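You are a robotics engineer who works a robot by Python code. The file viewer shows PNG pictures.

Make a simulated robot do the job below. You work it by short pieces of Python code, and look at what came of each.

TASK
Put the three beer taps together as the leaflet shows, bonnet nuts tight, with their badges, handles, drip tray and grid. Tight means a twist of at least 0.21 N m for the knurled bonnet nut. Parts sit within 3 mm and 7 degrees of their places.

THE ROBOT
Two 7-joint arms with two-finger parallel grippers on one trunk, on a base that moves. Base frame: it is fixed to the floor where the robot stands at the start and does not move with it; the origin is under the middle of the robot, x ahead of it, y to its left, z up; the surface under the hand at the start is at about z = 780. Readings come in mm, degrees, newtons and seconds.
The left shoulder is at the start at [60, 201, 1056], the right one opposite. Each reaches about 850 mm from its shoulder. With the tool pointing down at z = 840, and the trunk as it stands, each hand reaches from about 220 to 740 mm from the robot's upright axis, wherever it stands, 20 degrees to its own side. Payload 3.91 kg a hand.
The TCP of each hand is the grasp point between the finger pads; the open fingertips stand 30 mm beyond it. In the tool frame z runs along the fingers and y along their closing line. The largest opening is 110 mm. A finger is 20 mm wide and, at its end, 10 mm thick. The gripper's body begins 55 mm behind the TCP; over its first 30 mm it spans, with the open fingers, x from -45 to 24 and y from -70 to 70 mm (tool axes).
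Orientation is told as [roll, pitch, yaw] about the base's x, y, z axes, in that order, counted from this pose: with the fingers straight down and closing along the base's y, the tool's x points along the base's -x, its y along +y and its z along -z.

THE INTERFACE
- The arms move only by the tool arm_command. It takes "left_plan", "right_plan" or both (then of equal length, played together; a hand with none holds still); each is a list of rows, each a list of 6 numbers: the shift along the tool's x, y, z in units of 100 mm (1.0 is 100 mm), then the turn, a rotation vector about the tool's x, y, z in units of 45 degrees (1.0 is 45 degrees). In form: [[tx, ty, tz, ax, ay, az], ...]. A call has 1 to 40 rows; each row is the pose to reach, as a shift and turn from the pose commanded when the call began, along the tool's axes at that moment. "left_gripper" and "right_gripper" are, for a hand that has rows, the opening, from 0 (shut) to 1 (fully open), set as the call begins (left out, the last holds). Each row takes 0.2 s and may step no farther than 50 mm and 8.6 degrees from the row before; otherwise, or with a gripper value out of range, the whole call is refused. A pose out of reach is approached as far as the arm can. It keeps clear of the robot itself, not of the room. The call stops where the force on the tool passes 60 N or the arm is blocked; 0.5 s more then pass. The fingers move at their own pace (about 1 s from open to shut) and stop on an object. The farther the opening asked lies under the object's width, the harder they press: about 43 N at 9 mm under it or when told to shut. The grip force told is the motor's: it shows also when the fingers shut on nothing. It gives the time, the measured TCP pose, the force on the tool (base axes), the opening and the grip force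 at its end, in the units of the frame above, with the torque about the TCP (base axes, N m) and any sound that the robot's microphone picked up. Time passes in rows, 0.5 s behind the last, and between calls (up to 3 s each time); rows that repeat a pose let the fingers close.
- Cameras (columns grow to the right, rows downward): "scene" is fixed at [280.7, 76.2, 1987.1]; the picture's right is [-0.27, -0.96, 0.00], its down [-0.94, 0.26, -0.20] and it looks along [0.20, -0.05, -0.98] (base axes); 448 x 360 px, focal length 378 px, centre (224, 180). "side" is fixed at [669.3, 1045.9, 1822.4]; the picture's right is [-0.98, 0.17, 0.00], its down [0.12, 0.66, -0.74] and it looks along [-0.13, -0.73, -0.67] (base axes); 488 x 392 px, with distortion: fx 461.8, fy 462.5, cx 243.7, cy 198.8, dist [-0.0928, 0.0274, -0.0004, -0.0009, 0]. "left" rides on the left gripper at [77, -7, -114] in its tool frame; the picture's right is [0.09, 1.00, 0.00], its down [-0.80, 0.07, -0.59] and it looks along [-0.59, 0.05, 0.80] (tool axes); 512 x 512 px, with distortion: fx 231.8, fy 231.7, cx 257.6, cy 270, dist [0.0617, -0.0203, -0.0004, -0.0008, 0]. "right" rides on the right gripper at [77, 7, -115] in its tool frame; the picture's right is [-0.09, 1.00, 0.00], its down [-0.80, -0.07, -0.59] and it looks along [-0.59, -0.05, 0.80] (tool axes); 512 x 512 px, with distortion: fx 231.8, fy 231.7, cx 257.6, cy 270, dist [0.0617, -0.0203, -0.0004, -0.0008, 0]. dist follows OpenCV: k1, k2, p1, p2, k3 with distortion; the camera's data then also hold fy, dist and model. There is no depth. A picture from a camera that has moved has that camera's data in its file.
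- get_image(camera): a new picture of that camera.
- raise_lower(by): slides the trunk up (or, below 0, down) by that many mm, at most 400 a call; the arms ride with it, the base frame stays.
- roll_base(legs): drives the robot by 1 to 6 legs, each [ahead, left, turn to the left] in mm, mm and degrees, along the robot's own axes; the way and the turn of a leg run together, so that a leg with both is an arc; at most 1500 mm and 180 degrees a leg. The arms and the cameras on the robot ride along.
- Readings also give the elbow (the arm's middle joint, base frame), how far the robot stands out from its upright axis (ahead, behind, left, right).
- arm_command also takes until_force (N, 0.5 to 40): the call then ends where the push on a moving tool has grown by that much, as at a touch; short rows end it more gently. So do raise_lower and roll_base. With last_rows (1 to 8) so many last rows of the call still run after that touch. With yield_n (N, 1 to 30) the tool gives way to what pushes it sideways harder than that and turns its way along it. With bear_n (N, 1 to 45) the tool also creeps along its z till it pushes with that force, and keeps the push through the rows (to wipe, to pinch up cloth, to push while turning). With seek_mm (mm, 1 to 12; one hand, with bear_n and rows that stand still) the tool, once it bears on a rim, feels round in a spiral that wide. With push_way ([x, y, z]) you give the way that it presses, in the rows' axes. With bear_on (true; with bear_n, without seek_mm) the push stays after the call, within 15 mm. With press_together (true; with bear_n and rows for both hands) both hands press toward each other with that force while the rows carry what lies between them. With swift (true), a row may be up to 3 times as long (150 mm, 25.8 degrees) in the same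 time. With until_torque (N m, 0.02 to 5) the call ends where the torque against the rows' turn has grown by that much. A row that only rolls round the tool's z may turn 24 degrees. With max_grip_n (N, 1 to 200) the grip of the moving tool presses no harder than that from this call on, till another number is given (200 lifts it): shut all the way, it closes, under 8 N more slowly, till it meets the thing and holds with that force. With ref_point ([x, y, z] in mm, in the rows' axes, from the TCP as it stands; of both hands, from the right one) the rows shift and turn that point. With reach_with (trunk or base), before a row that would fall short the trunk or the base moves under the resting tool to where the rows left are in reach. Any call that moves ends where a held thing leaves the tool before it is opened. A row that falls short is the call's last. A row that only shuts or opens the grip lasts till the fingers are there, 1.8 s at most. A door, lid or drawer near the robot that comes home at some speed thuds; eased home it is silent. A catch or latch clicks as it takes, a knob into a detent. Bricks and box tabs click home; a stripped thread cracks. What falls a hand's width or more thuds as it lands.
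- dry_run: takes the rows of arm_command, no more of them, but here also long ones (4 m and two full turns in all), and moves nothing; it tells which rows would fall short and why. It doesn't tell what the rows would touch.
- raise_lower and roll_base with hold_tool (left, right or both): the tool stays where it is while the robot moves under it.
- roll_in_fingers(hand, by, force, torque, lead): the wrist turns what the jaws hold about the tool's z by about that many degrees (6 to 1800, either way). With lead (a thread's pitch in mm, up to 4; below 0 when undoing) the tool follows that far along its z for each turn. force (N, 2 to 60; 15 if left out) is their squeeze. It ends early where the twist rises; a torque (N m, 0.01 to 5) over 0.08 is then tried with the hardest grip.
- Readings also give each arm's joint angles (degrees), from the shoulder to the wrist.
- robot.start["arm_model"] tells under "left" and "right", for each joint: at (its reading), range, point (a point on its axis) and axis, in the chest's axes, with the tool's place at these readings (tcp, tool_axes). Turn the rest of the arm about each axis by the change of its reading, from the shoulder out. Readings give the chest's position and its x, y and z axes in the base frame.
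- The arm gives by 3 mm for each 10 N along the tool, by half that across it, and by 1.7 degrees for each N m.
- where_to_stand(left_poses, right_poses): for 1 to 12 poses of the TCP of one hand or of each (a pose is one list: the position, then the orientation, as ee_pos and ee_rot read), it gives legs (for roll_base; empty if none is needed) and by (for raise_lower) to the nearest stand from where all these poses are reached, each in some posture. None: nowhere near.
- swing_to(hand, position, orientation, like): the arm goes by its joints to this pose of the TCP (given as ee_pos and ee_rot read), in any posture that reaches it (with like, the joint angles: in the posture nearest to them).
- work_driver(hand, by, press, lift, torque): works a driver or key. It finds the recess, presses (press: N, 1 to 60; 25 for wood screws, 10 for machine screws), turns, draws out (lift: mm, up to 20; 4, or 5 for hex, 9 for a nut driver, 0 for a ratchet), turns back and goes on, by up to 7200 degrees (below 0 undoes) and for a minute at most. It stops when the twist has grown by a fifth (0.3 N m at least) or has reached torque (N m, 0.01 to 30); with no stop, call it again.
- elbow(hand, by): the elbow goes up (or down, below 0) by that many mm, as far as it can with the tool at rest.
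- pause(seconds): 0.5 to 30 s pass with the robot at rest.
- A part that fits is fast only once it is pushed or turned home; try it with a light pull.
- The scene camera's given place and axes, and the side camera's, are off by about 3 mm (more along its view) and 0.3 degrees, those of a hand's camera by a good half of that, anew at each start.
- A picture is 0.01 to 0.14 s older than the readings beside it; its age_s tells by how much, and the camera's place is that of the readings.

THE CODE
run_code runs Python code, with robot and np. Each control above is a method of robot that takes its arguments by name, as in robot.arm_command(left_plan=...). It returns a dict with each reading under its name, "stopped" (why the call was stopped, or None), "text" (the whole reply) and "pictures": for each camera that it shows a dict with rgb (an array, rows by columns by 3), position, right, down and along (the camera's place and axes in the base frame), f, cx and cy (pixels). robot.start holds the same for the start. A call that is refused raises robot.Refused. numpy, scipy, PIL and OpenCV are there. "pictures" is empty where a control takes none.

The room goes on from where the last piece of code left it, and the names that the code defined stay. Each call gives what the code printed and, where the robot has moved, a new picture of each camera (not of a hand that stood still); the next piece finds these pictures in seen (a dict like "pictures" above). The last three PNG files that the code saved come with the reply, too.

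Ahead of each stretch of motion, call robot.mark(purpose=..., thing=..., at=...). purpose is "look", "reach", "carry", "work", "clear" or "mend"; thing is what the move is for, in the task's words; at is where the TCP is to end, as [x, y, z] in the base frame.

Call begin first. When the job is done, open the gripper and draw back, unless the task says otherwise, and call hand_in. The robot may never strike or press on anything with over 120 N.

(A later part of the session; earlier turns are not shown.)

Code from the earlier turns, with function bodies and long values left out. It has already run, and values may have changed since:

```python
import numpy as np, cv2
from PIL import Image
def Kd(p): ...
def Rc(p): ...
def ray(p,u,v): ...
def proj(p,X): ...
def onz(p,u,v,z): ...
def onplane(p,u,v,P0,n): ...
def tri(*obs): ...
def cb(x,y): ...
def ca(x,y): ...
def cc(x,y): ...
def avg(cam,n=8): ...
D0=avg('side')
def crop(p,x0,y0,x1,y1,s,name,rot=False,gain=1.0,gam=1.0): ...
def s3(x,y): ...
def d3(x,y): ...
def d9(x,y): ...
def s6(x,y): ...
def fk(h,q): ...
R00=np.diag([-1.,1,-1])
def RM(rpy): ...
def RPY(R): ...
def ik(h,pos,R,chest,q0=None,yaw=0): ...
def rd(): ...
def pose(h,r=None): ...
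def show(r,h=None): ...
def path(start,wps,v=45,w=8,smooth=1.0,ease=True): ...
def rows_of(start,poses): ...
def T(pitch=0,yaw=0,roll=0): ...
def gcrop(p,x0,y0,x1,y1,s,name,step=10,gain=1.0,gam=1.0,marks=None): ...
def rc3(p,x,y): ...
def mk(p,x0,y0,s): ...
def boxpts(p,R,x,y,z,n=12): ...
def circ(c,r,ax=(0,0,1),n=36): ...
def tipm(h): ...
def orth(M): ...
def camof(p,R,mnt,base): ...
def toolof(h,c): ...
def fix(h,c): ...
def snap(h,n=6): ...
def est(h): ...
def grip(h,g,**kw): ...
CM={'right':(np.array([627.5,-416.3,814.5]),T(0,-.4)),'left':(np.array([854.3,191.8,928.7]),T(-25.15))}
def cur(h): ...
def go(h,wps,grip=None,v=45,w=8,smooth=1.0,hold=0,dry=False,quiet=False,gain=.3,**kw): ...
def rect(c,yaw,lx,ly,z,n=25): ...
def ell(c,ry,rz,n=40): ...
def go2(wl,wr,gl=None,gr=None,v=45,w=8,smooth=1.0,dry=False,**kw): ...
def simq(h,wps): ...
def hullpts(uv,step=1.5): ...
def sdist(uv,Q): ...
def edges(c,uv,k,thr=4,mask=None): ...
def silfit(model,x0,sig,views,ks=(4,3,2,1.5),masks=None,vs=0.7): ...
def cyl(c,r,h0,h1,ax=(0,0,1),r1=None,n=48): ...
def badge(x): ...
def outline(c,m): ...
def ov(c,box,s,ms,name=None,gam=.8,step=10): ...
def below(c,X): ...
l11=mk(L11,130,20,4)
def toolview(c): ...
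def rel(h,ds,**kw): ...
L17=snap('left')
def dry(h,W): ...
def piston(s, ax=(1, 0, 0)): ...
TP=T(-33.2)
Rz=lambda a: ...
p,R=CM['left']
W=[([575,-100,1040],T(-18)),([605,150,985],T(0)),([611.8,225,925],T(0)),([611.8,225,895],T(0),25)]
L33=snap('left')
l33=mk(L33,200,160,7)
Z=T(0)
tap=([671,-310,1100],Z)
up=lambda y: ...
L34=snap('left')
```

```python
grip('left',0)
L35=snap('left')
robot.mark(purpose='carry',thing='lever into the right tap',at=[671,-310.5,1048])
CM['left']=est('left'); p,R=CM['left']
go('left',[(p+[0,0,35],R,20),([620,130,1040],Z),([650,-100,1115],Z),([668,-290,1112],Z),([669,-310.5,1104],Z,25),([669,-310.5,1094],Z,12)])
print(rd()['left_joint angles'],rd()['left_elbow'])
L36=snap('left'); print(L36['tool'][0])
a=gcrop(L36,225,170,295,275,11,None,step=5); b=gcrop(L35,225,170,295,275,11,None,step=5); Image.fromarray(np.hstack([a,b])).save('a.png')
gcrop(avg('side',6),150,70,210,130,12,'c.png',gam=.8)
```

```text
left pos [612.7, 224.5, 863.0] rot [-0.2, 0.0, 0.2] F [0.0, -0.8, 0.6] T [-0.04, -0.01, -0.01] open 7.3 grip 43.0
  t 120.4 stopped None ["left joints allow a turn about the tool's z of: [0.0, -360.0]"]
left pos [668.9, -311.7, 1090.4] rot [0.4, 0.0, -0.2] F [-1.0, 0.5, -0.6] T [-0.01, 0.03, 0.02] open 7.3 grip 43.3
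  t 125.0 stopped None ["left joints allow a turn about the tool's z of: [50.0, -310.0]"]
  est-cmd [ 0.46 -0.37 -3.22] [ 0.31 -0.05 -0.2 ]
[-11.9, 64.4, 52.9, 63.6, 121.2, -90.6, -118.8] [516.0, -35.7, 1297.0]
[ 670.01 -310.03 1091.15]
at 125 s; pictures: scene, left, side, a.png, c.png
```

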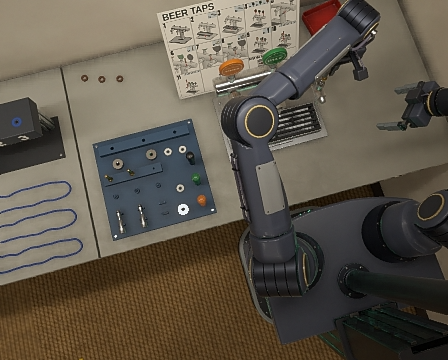

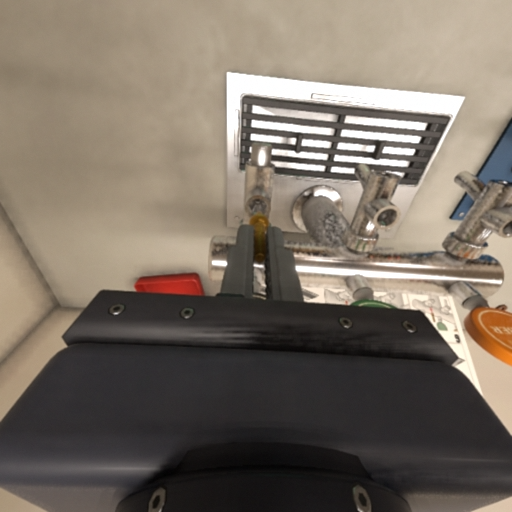

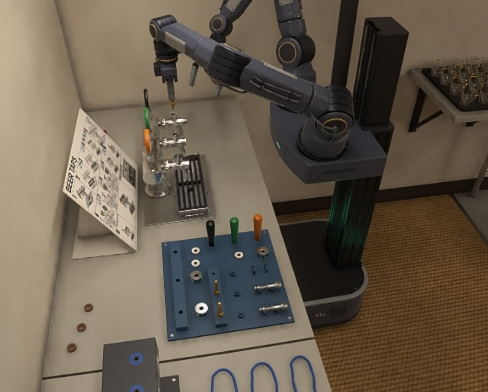

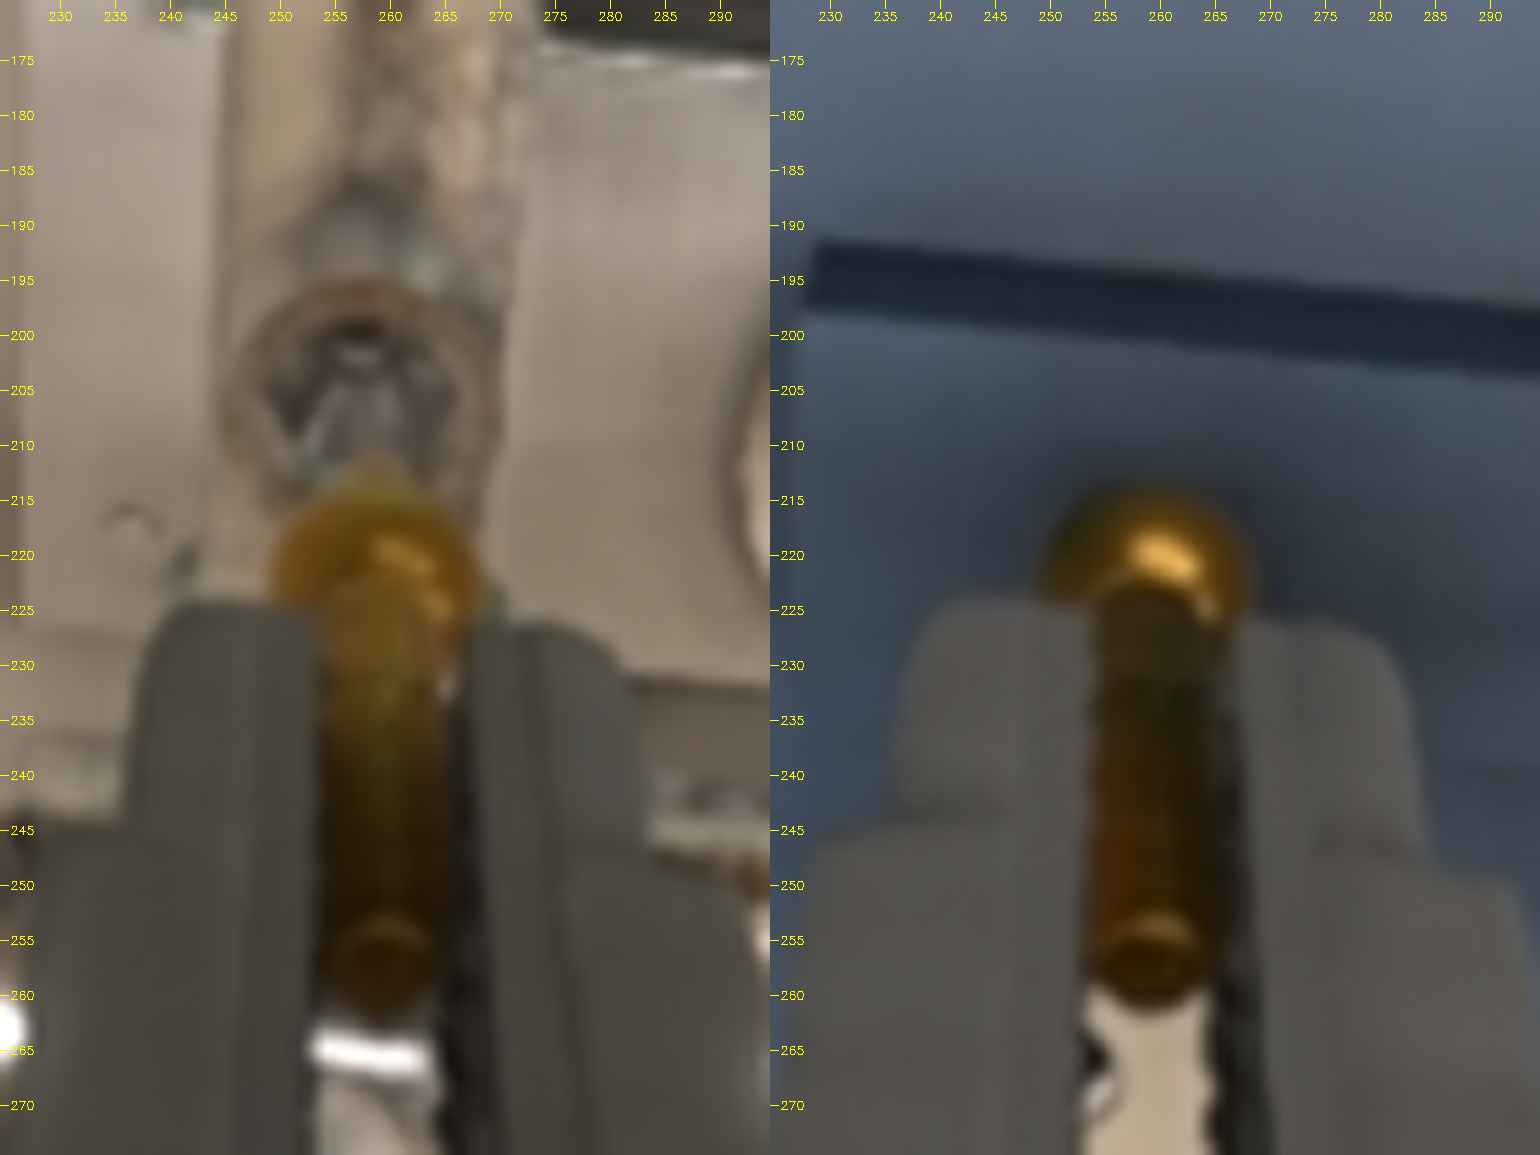

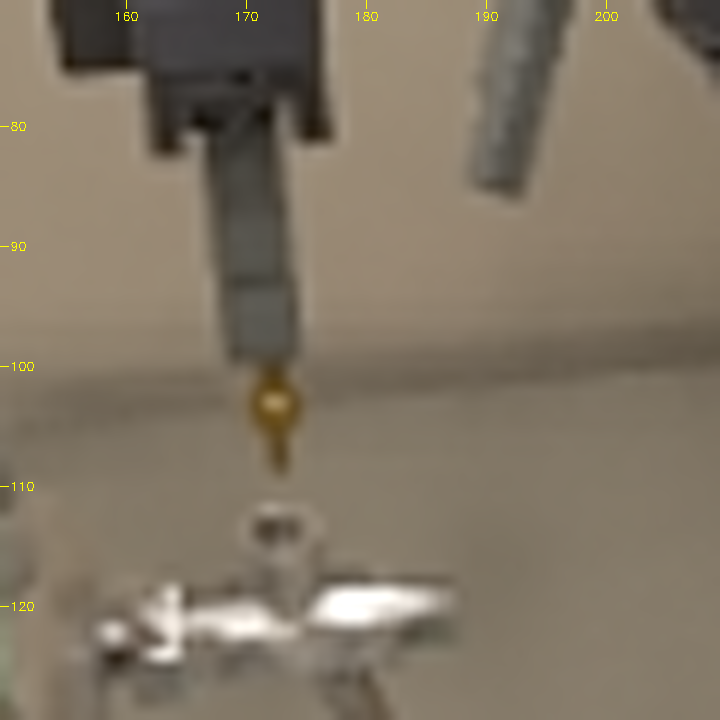

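```python
t=toolview(L36); ball=onz(t,258.7,223,-52.5); top=onz(t,259.3,257.3,-3.8); print(ball,top)
tp,TR=L36['tool']; b=onz(L36,257.4,206.9,1002); print(b,b-tp, 'tap2',onz(L36,386.5,216.5,1002))
d=b-tp-TR@R00@ball; print(d)
CM['left']=est('left'); p,R=CM['left']
go('left',[(p+[d[0]*.8,d[1]*.8,-6],T(0,-.2),6),(p+[d[0]*.8,d[1]*.8,-18],T(0,-.2),6)])
L37=snap('left'); print(L37['tool'][0])
gcrop(L37,225,170,295,275,11,'a.png',step=5)
```

```text
[ -1.2    0.11 -52.5 ] [-1.24  0.24 -3.8 ]
[ 670.38 -310.46 1002.  ] [  0.36  -0.43 -89.15] tap2 [ 670.7  -190.81 1002.  ]
[  1.47  -0.74 -36.65]
left pos [670.3, -312.3, 1074.0] rot [0.0, 0.2, -0.2] F [-0.2, 0.2, -0.7] T [0.02, 0.01, -0.02] open 7.3 grip 43.1
  t 126.3 stopped None ["left joints allow a turn about the tool's z of: [50.0, -310.0]"]
  est-cmd [ 0.43 -0.89  1.05] [-0.04  0.15  0.02]
[ 671.82 -312.39 1073.66]
at 126 s; pictures: scene, left, side, a.png
```

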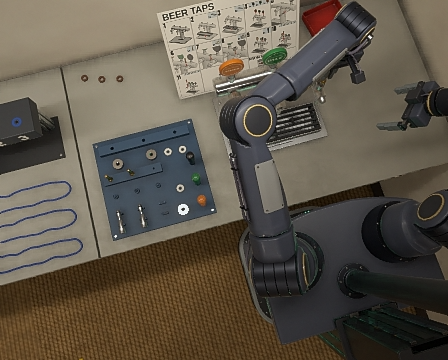

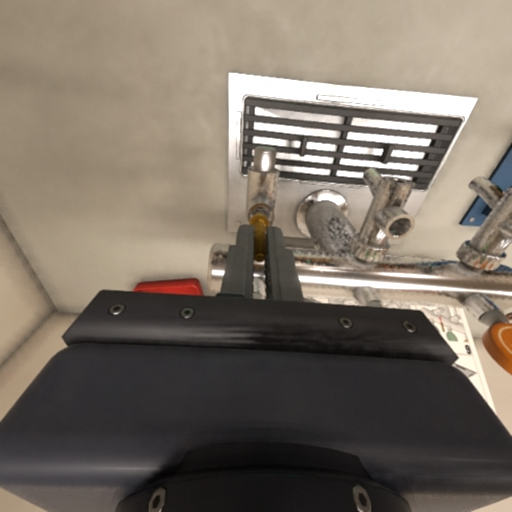

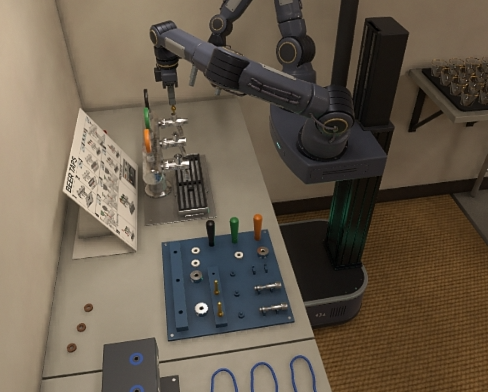

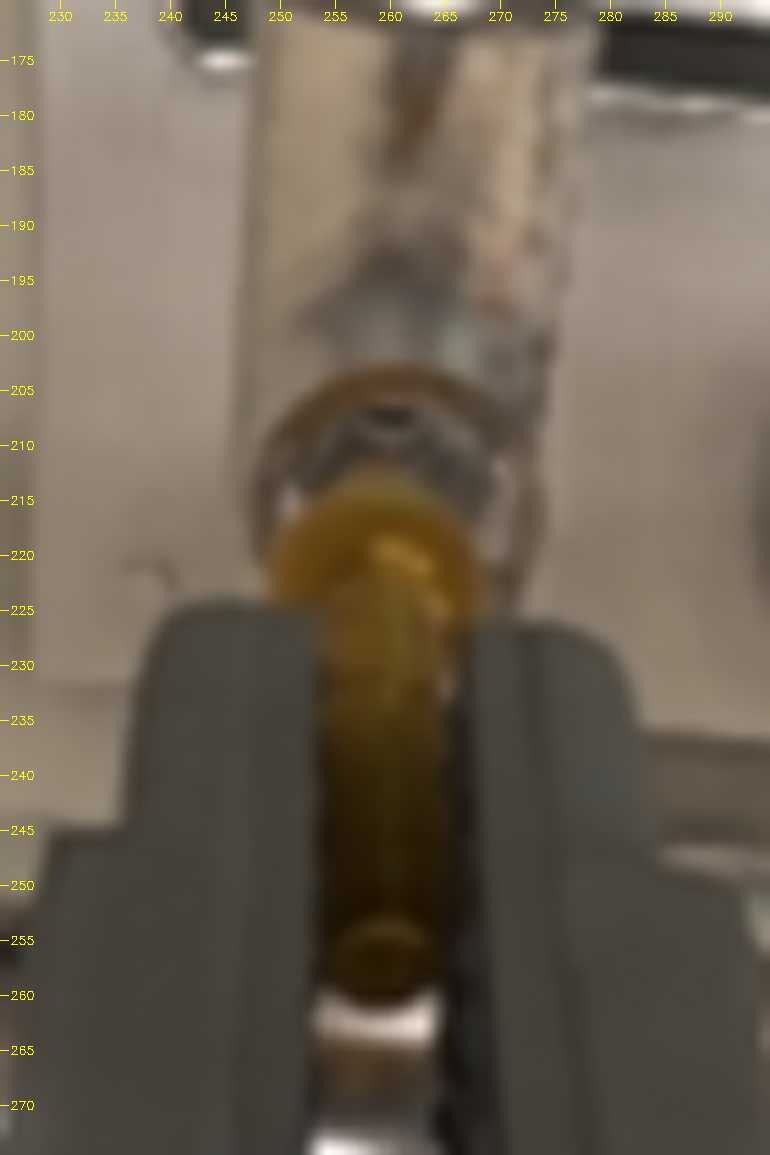

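```python
tp,TR=L37['tool']; b=onz(L37,260.5,215.7,1002); d=b-tp-TR@R00@ball; print(b,d)
rel('left',[(d[0]*.7,d[1]*.7,-4,4),(d[0]*.7,d[1]*.7,-36,3)],until_force=5)
L38=snap('left'); print(L38['tool'][0])
gcrop(L38,225,170,295,275,11,'a.png',step=5)
gcrop(avg('side',6),150,80,210,135,12,'c.png',gam=.8)
```

```text
[ 672.58 -310.58 1002.  ] [  2.05   1.78 -19.16]
left pos [672.0, -311.3, 1046.3] rot [0.1, 0.2, -0.2] F [0.0, 1.2, 0.9] T [0.08, -0.02, 0.0] open 7.3 grip 43.3
  t 129.2 stopped stopped in row 12 (left hand): the force on the tool changed by as much as was asked; the commanded pose now lies on the row's line, as far along as the tool got ["left joints allow a turn about the tool's z of: [50.0, -310.0]", "stopped in row 12 (left hand): the force on the tool changed by as much as was asked; the commanded pose now lies on the row's line, as far along as the tool got"]
  est-cmd [-0.   -0.3   8.62] [ 0.08 -0.02 -0.01]
[ 672.98 -311.5  1046.6 ]
at 129 s; pictures: scene, left, side, a.png, c.png
```

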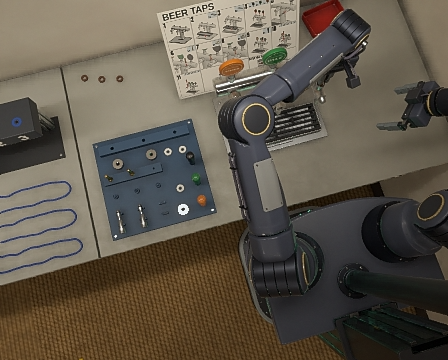

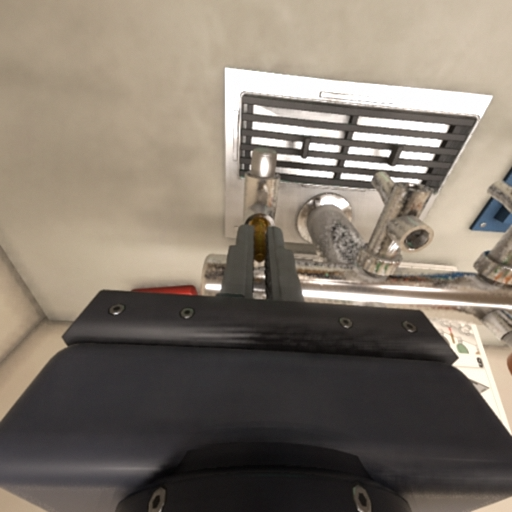

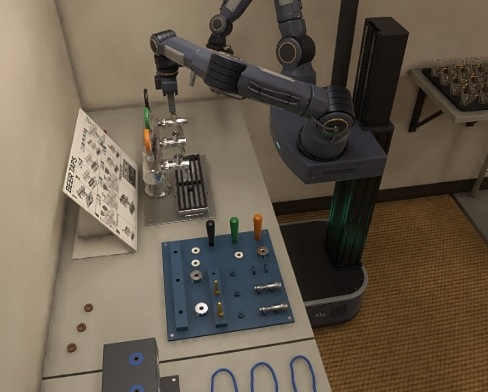

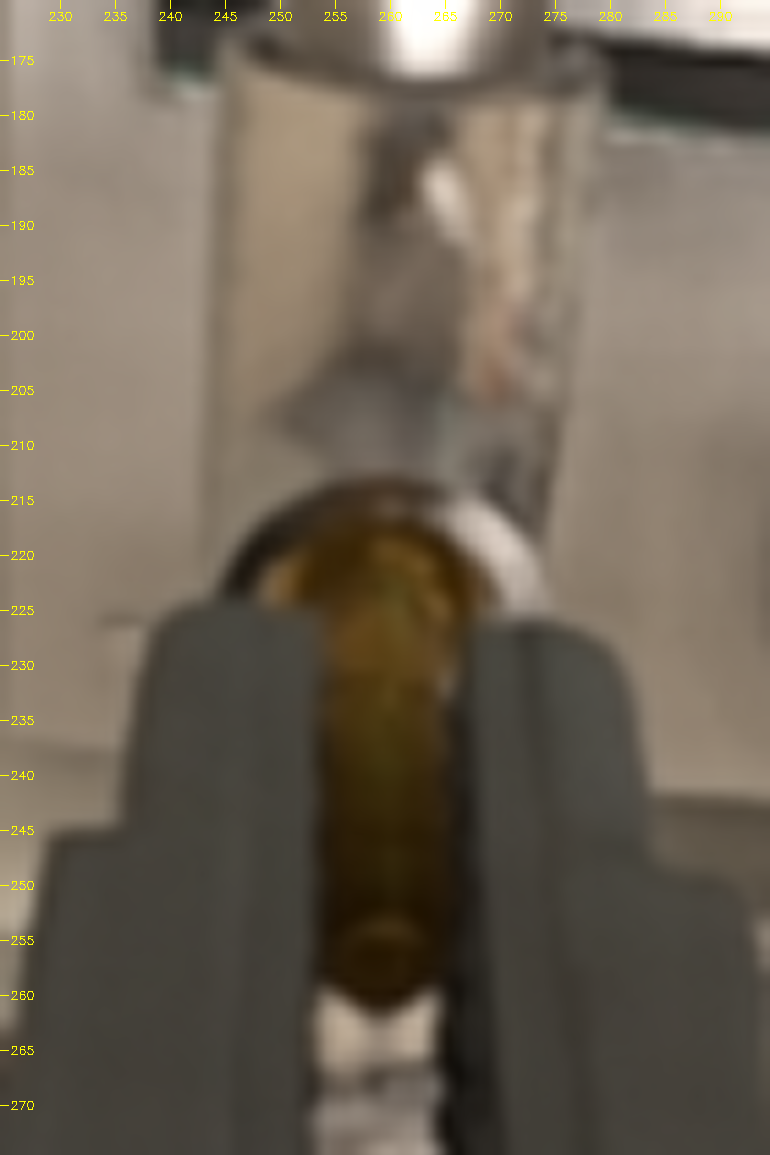

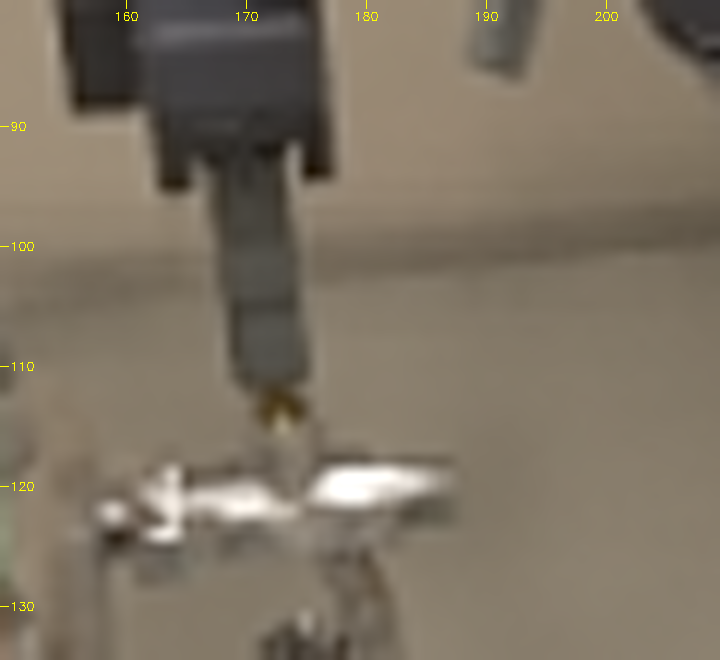

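```python
print(onplane(D0,172.3,103.2,[0,-310.5,0],[0,1,0]),onplane(D0,172.8,108.9,[0,-310.5,0],[0,1,0]))
robot.mark(purpose='clear',thing='lever',at=[671,-310,1090])
CM['left']=est('left'); p,R=CM['left']
go('left',[(p+[0,0,.5],R,.25),(p+[0,0,45],R,18)],grip=.33,quiet=True)
L39=snap('left'); D4=avg('side',6)
robot.mark(purpose='reach',thing='washer for the right tap',at=[652.8,119.8,817.5])
go('left',[([650,-100,1100],Z),([645,100,1000],Z),([652.8,120.5,900],Z),([652.8,120.5,845],Z,25)])
print(rd()['left_joint angles'],rd()['left_elbow'])
L40=snap('left'); print(L40['tool'][0])
gcrop(L39,225,170,295,275,10,'a.png',step=5)
gcrop(D4,150,80,210,135,12,'b.png',gam=.8)
gcrop(L40,215,185,345,260,10,'c.png',step=5)
```

```text
[ 667.75 -310.5  1040.36] [ 668.24 -310.5  1018.74]
left pos [650.7, 117.8, 841.7] rot [-0.2, 0.0, -0.2] F [-0.7, 0.4, -0.4] T [-0.01, -0.03, 0.0] open 36.5 grip 0.0
  t 135.3 stopped None ["left joints allow a turn about the tool's z of: [20.0, -360.0]"]
  est-cmd [-1.34 -2.9  -2.36] [-0.15  0.   -0.21]
[49.8, 62.0, 45.5, 89.1, 104.7, -59.5, -153.2] [409.7, 239.8, 1204.4]
[652.22 117.4  843.59]
at 135 s; pictures: scene, left, side, a.png, b.png, c.png
```

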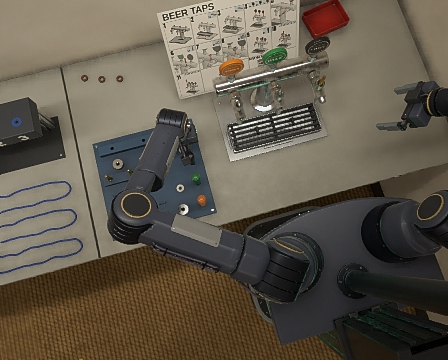

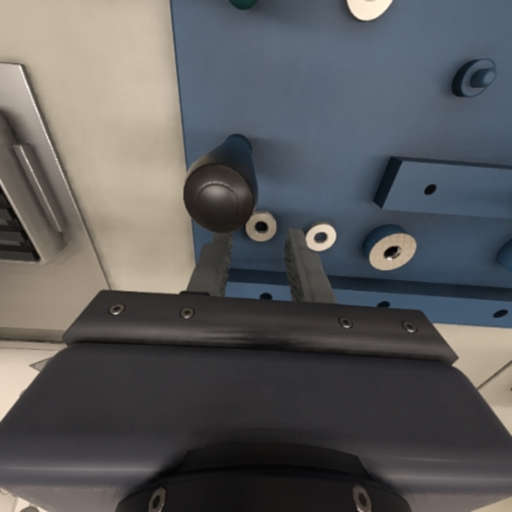

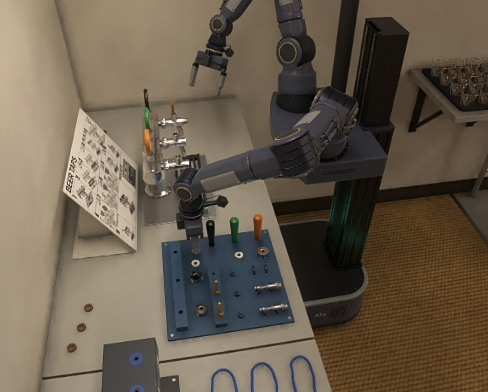

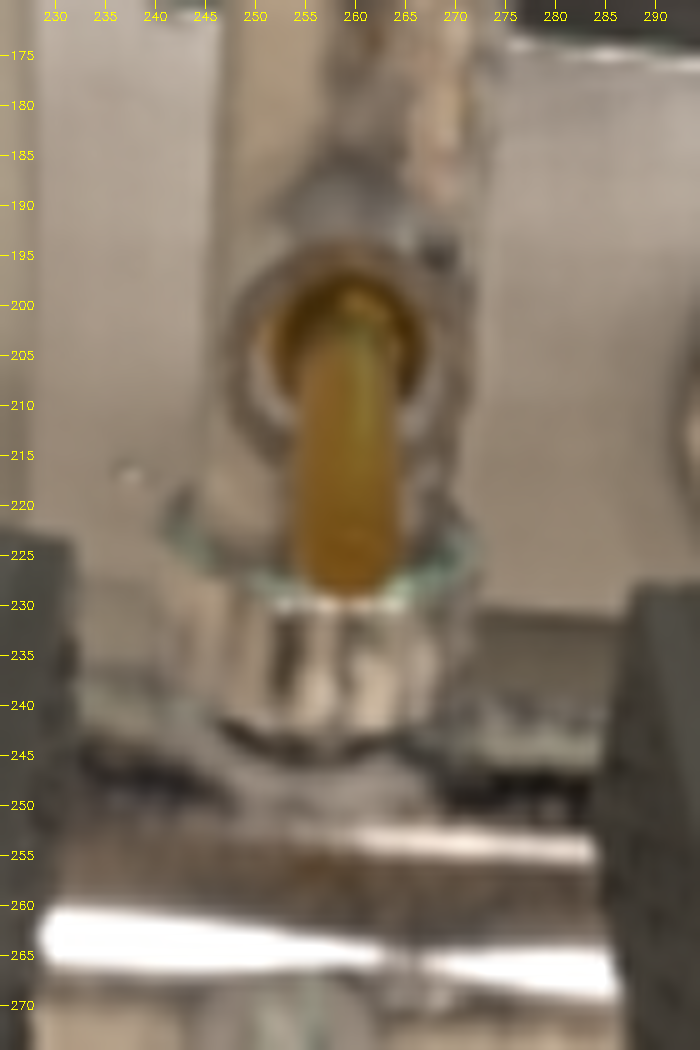

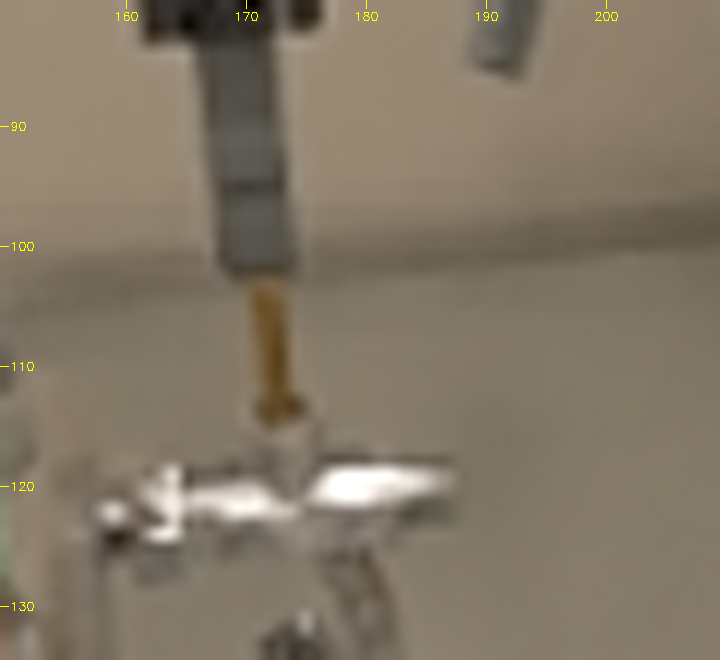

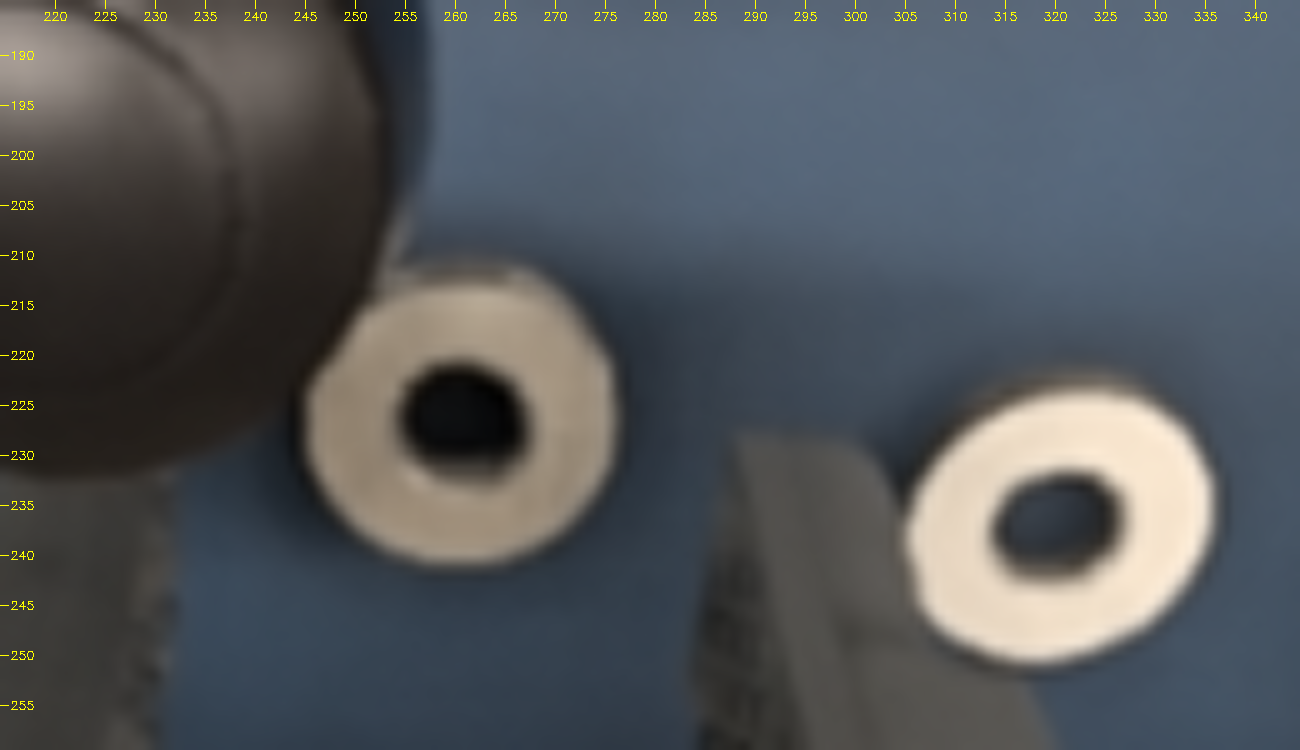

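```python
tp,TR=L40['tool']; w=onz(L40,260.6,227,791.5); d=w-tp; print(w,d)
print('lever top',onz(L39,259.2,226,1042.7),'bonnet',onz(L39,259,204.8,1002))
rel('left',[(d[0]*.8,d[1]*.8,-18,10),(d[0]*.8,d[1]*.8,-30,3)],until_force=3)
L41=snap('left'); print(L41['tool'][0])
gcrop(L41,215,200,310,270,10,'c.png',step=5,gam=.7)
```

```text
[654.08 119.18 791.5 ] [  1.86   1.78 -52.09]
lever top [ 671.94 -310.82 1042.7 ] bonnet [ 670.7  -310.84 1002.  ]
left pos [652.3, 121.3, 818.3] rot [-0.2, 0.0, -0.2] F [-0.1, -0.2, -0.5] T [0.01, -0.01, 0.0] open 36.5 grip 0.0
  t 137.3 stopped stopped in row 7 (left hand): the force on the tool changed by as much as was asked; the commanded pose now lies on the row's line, as far along as the tool got ["left joints allow a turn about the tool's z of: [20.0, -360.0]", "stopped in row 7 (left hand): the force on the tool changed by as much as was asked; the commanded pose now lies on the row's line, as far along as the tool got"]
  est-cmd [-0.52  2.69  5.65] [-0.01 -0.04  0.02]
[652.56 122.13 818.28]
at 137 s; pictures: scene, left, side, c.png
```

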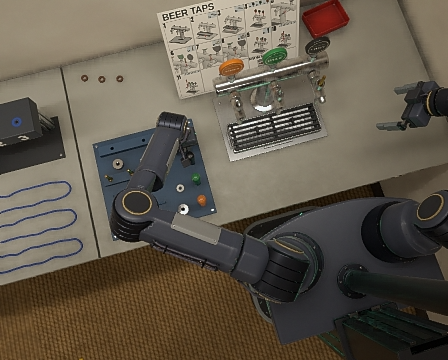

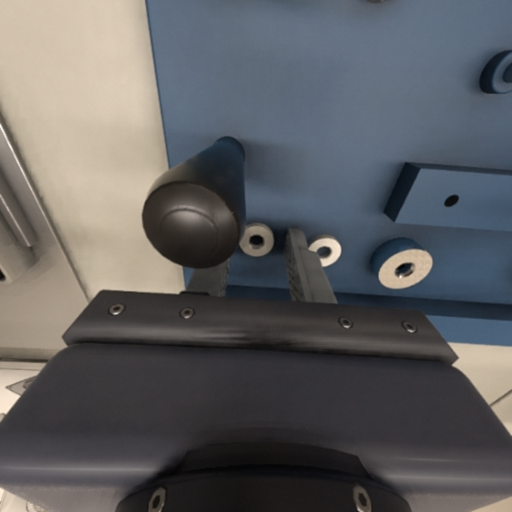

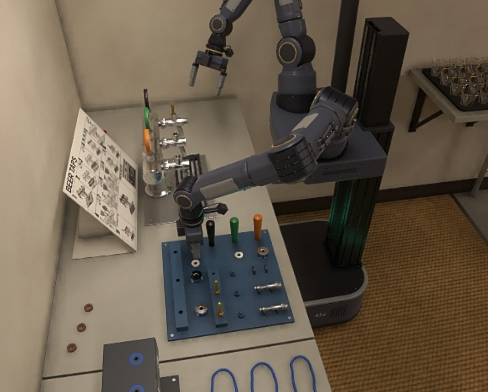

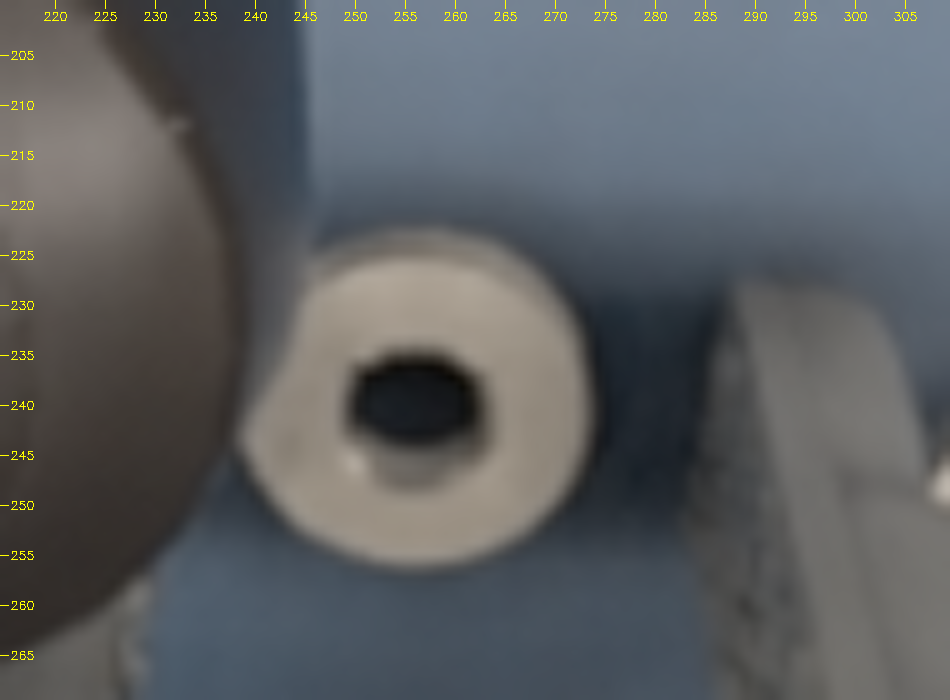

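```python
grip('left',0,max_grip_n=25)
robot.mark(purpose='carry',thing='washer onto the right lever',at=[671,-310.5,1034])
CM['left']=est('left'); p,R=CM['left']
go('left',[(p+[0,0,40],R,25),([652,110,960],Z),([650,10,1075],Z),([655,-120,1105],Z),([669,-290,1105],Z),([670.5,-310.5,1098],Z,25),([670.5,-310.5,1088],Z,12)])
L42=snap('left'); print(L42['tool'][0])
gcrop(L42,225,185,295,275,11,'a.png',step=5,gam=.7)
gcrop(avg('side',6),150,80,210,135,12,'b.png',gam=.8)
```

```text
left pos [652.1, 122.0, 818.3] rot [-0.3, -0.2, -0.2] F [0.2, 1.3, 1.2] T [-0.01, 0.02, 0.0] open 21.8 grip 24.9
  t 138.6 stopped None ["left joints allow a turn about the tool's z of: [20.0, -360.0]"]
left pos [675.7, -312.0, 1087.1] rot [-0.1, 0.4, 0.0] F [0.3, -0.3, 0.2] T [0.01, 0.02, 0.02] open 21.8 grip 24.9
  t 143.0 stopped None ["left joints allow a turn about the tool's z of: [50.0, -310.0]"]
  est-cmd [ 5.7  -1.61 -0.51] [-0.05  0.32 -0.01]
[ 676.71 -312.22 1087.87]
at 143 s; pictures: scene, left, side, a.png, b.png
```

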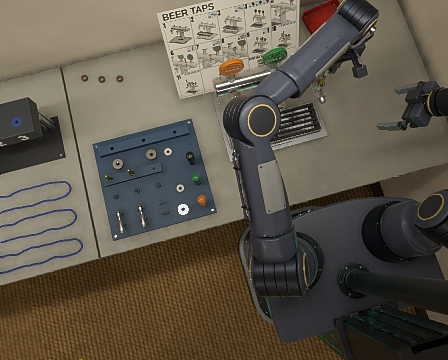

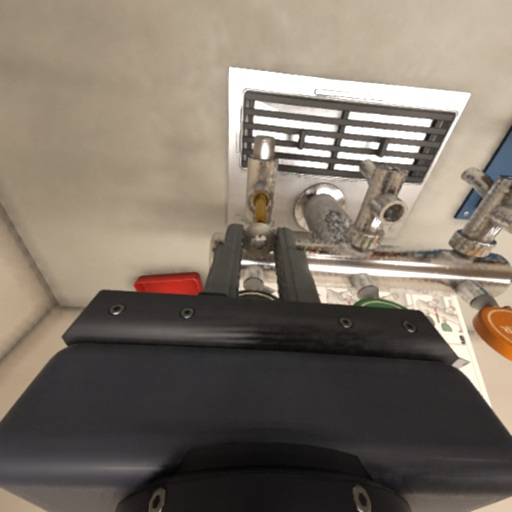

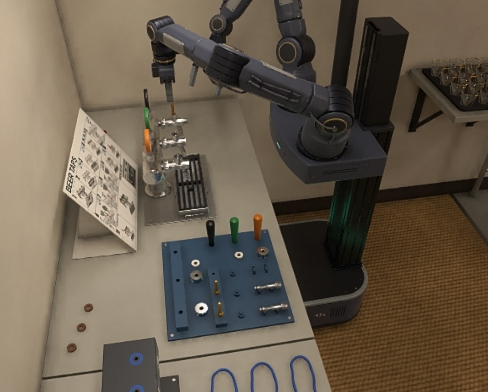

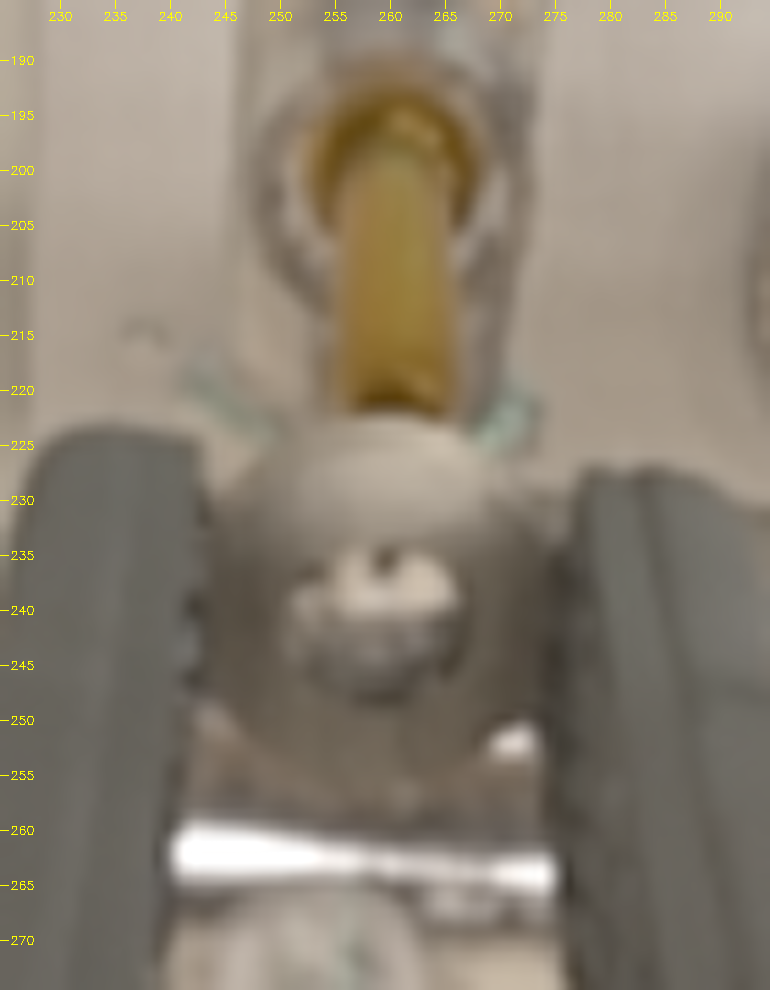

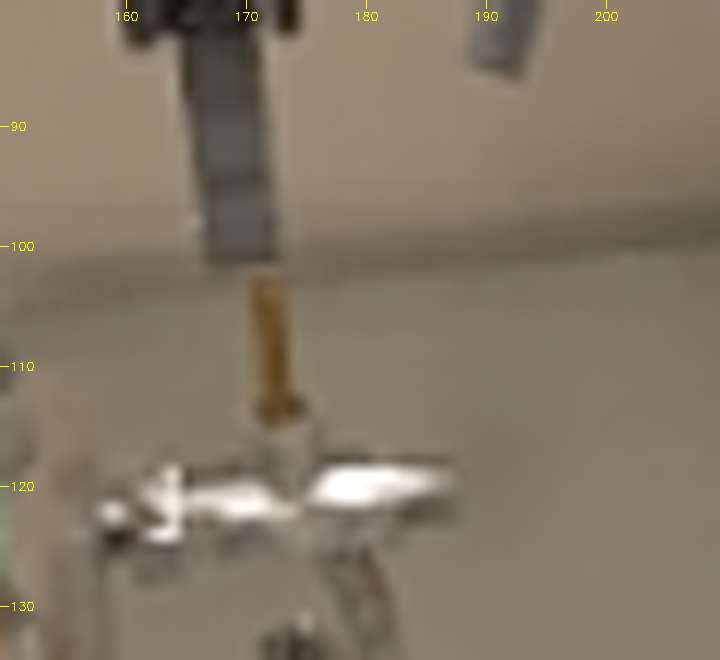

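```python
t=toolview(L42); wh=onz(t,258.6,241,-26.5); print(wh)
tp,TR=L42['tool']; b=onz(L42,260.3,201.2,1002); lt=onz(L42,260.7,222.8,1042.7); print(b,lt)
d=b+[1.2,0,40.7]-tp-TR@R00@wh; print(d)
CM['left']=est('left'); p,R=CM['left']
go('left',[(p+[d[0]*.85,d[1]*.6,-9],T(0.1,0),5)])
L43=snap('left'); print(L43['tool'][0])
gcrop(L43,225,185,295,275,11,'a.png',step=5,gam=.7)
```

```text
[  0.17   0.03 -26.5 ]
[ 669.95 -310.98 1002.  ] [ 671.65 -310.97 1042.7 ]
[ -5.61   1.2  -18.67]
left pos [669.1, -309.6, 1078.2] rot [0.0, 0.4, -0.1] F [-0.1, 0.7, -0.3] T [-0.01, -0.02, -0.01] open 21.8 grip 24.6
  t 144.1 stopped None ["left joints allow a turn about the tool's z of: [50.0, -310.0]"]
  est-cmd [-1.78  1.8  -0.31] [ 0.04  0.2  -0.07]
[ 670.21 -309.58 1078.14]
at 144 s; pictures: scene, left, side, a.png
```

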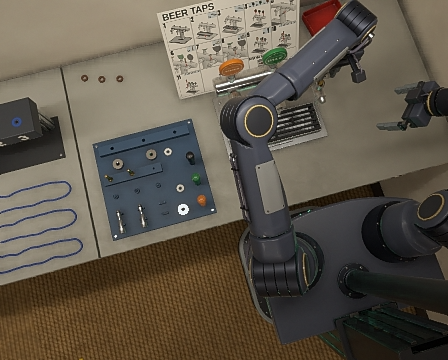

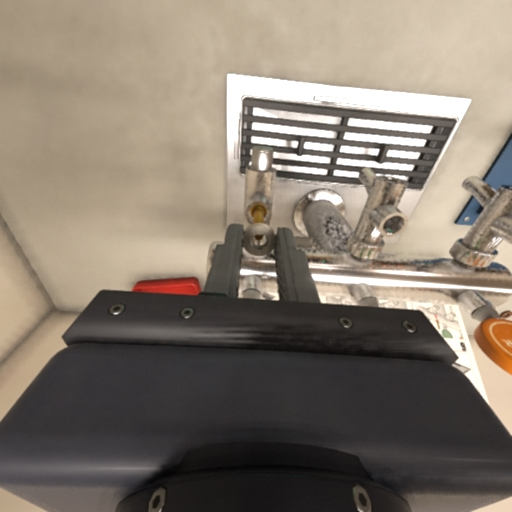

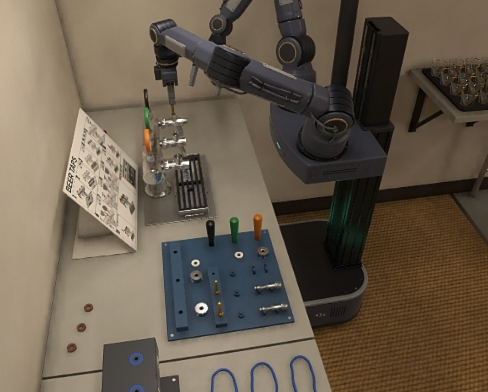

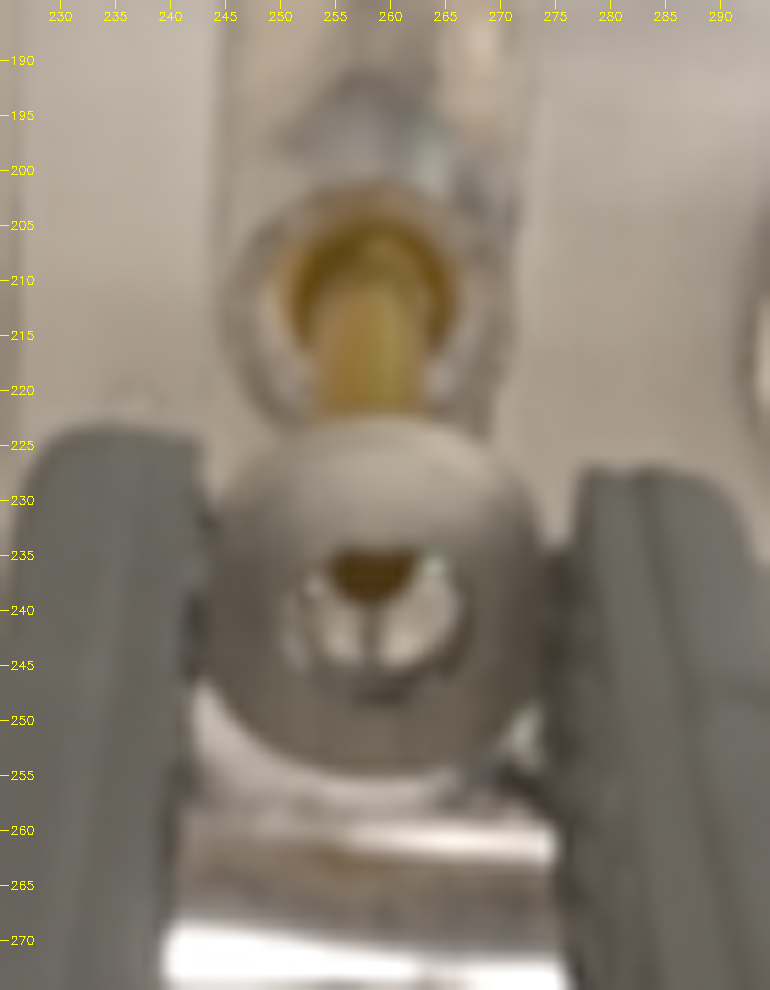

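```python
tp,TR=L43['tool']; b=onz(L43,257.9,212.7,1002); lt=onz(L43,258.2,235.7,1042.7); print(b,lt)
d=lt-tp-TR@R00@wh; print(d); d2=b-tp-TR@R00@wh; print(d2)
rel('left',[(d[0]*.8,d[1]*.8,-2,2),(d[0]*.8,d[1]*.8,-14,3),(d2[0],d2[1],-40,5),(d2[0],d2[1],-50,3)],until_force=4)
L44=snap('left'); print(L44['tool'][0])
gcrop(L44,225,185,295,285,10,'a.png',step=5,gam=.7)
gcrop(avg('side',6),150,80,210,135,12,'b.png',gam=.8)
```

```text
[ 670.22 -309.8  1002.  ] [ 670.91 -309.68 1042.7 ]
[ 0.63 -0.18 -8.94]
[ -0.06  -0.3  -49.64]
left pos [668.2, -309.9, 1032.0] rot [-0.1, 0.4, -0.1] F [0.2, 0.2, 0.3] T [-0.03, -0.06, -0.02] open 22.3 grip 26.3
  t 147.7 stopped stopped in row 15 (left hand): the force on the tool changed by as much as was asked; the commanded pose now lies on the row's line, as far along as the tool got ["left joints allow a turn about the tool's z of: [60.0, -310.0]", "stopped in row 15 (left hand): the force on the tool changed by as much as was asked; the commanded pose now lies on the row's line, as far along as the tool got"]
  est-cmd [-0.37  0.2   4.46] [-0.06 -0.01 -0.02]
[ 670.24 -309.47 1033.26]
at 148 s; pictures: scene, left, side, a.png, b.png
```

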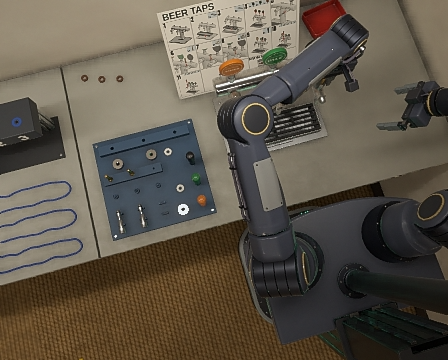

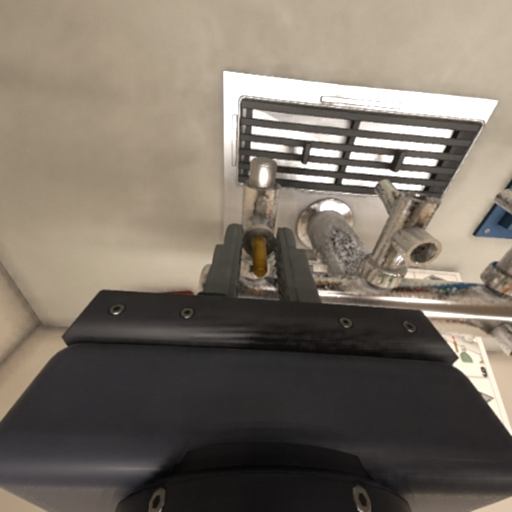

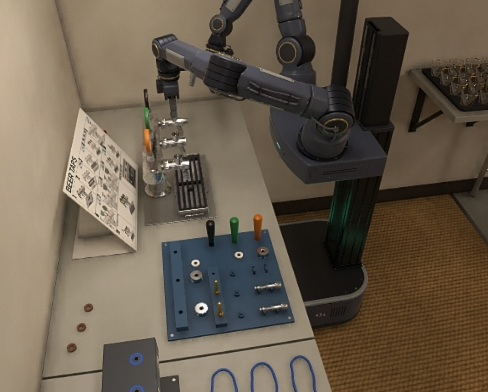

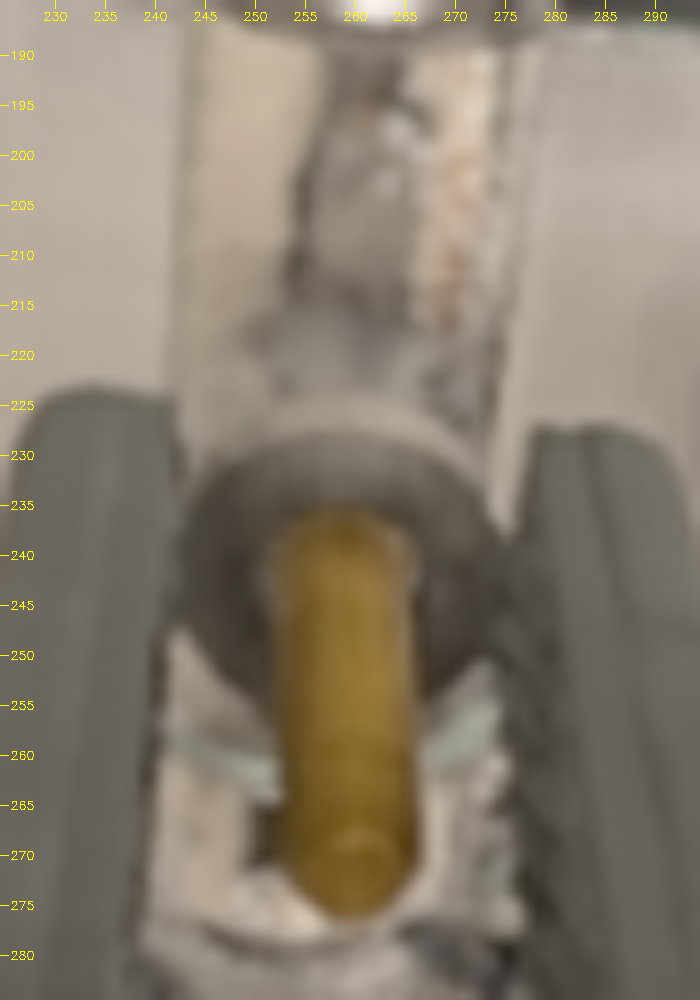

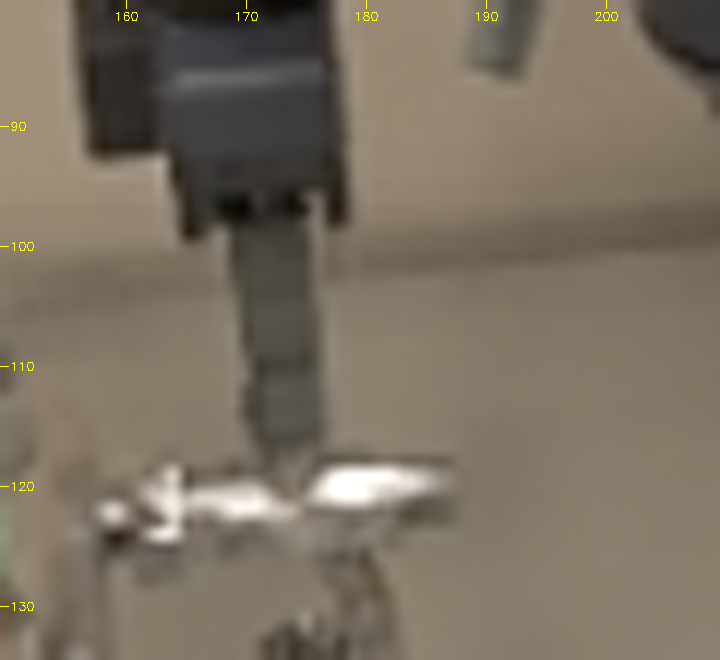

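```python
robot.mark(purpose='clear',thing='washer',at=[670,-310,1088])
CM['left']=est('left'); p,R=CM['left']
go('left',[(p+[0,0,.5],R,.25),(p+[0,0,55],R,20)],grip=.42,quiet=True)
L45=snap('left'); D4=avg('side',6)
robot.mark(purpose='reach',thing='bonnet nut for the right tap',at=[659.5,221.5,820])
go('left',[([650,-100,1100],Z),([650,170,1000],Z),([660.5,223,900],Z),([660.5,223,852],Z,25)])
print(rd()['left_joint angles'],rd()['left_elbow'])
L46=snap('left'); print(L46['tool'][0])
gcrop(L45,225,170,295,275,10,'a.png',step=5)
gcrop(D4,150,80,210,135,12,'b.png',gam=.8)
gcrop(L46,215,185,315,270,10,'c.png',step=5)
```

```text
left pos [660.1, 220.9, 852.6] rot [0.2, -0.2, 0.3] F [0.4, 0.2, -0.5] T [0.0, -0.01, 0.0] open 46.0 grip 0.1
  t 154.3 stopped None ["left joints allow a turn about the tool's z of: [0.0, -360.0]"]
  est-cmd [-0.05 -1.41  0.81] [ 0.11 -0.26  0.28]
[56.7, 62.1, 47.9, 76.5, 109.4, -63.0, -171.6] [379.8, 260.0, 1200.4]
[660.8  222.28 853.03]
at 154 s; pictures: scene, left, side, a.png, b.png, c.png
```

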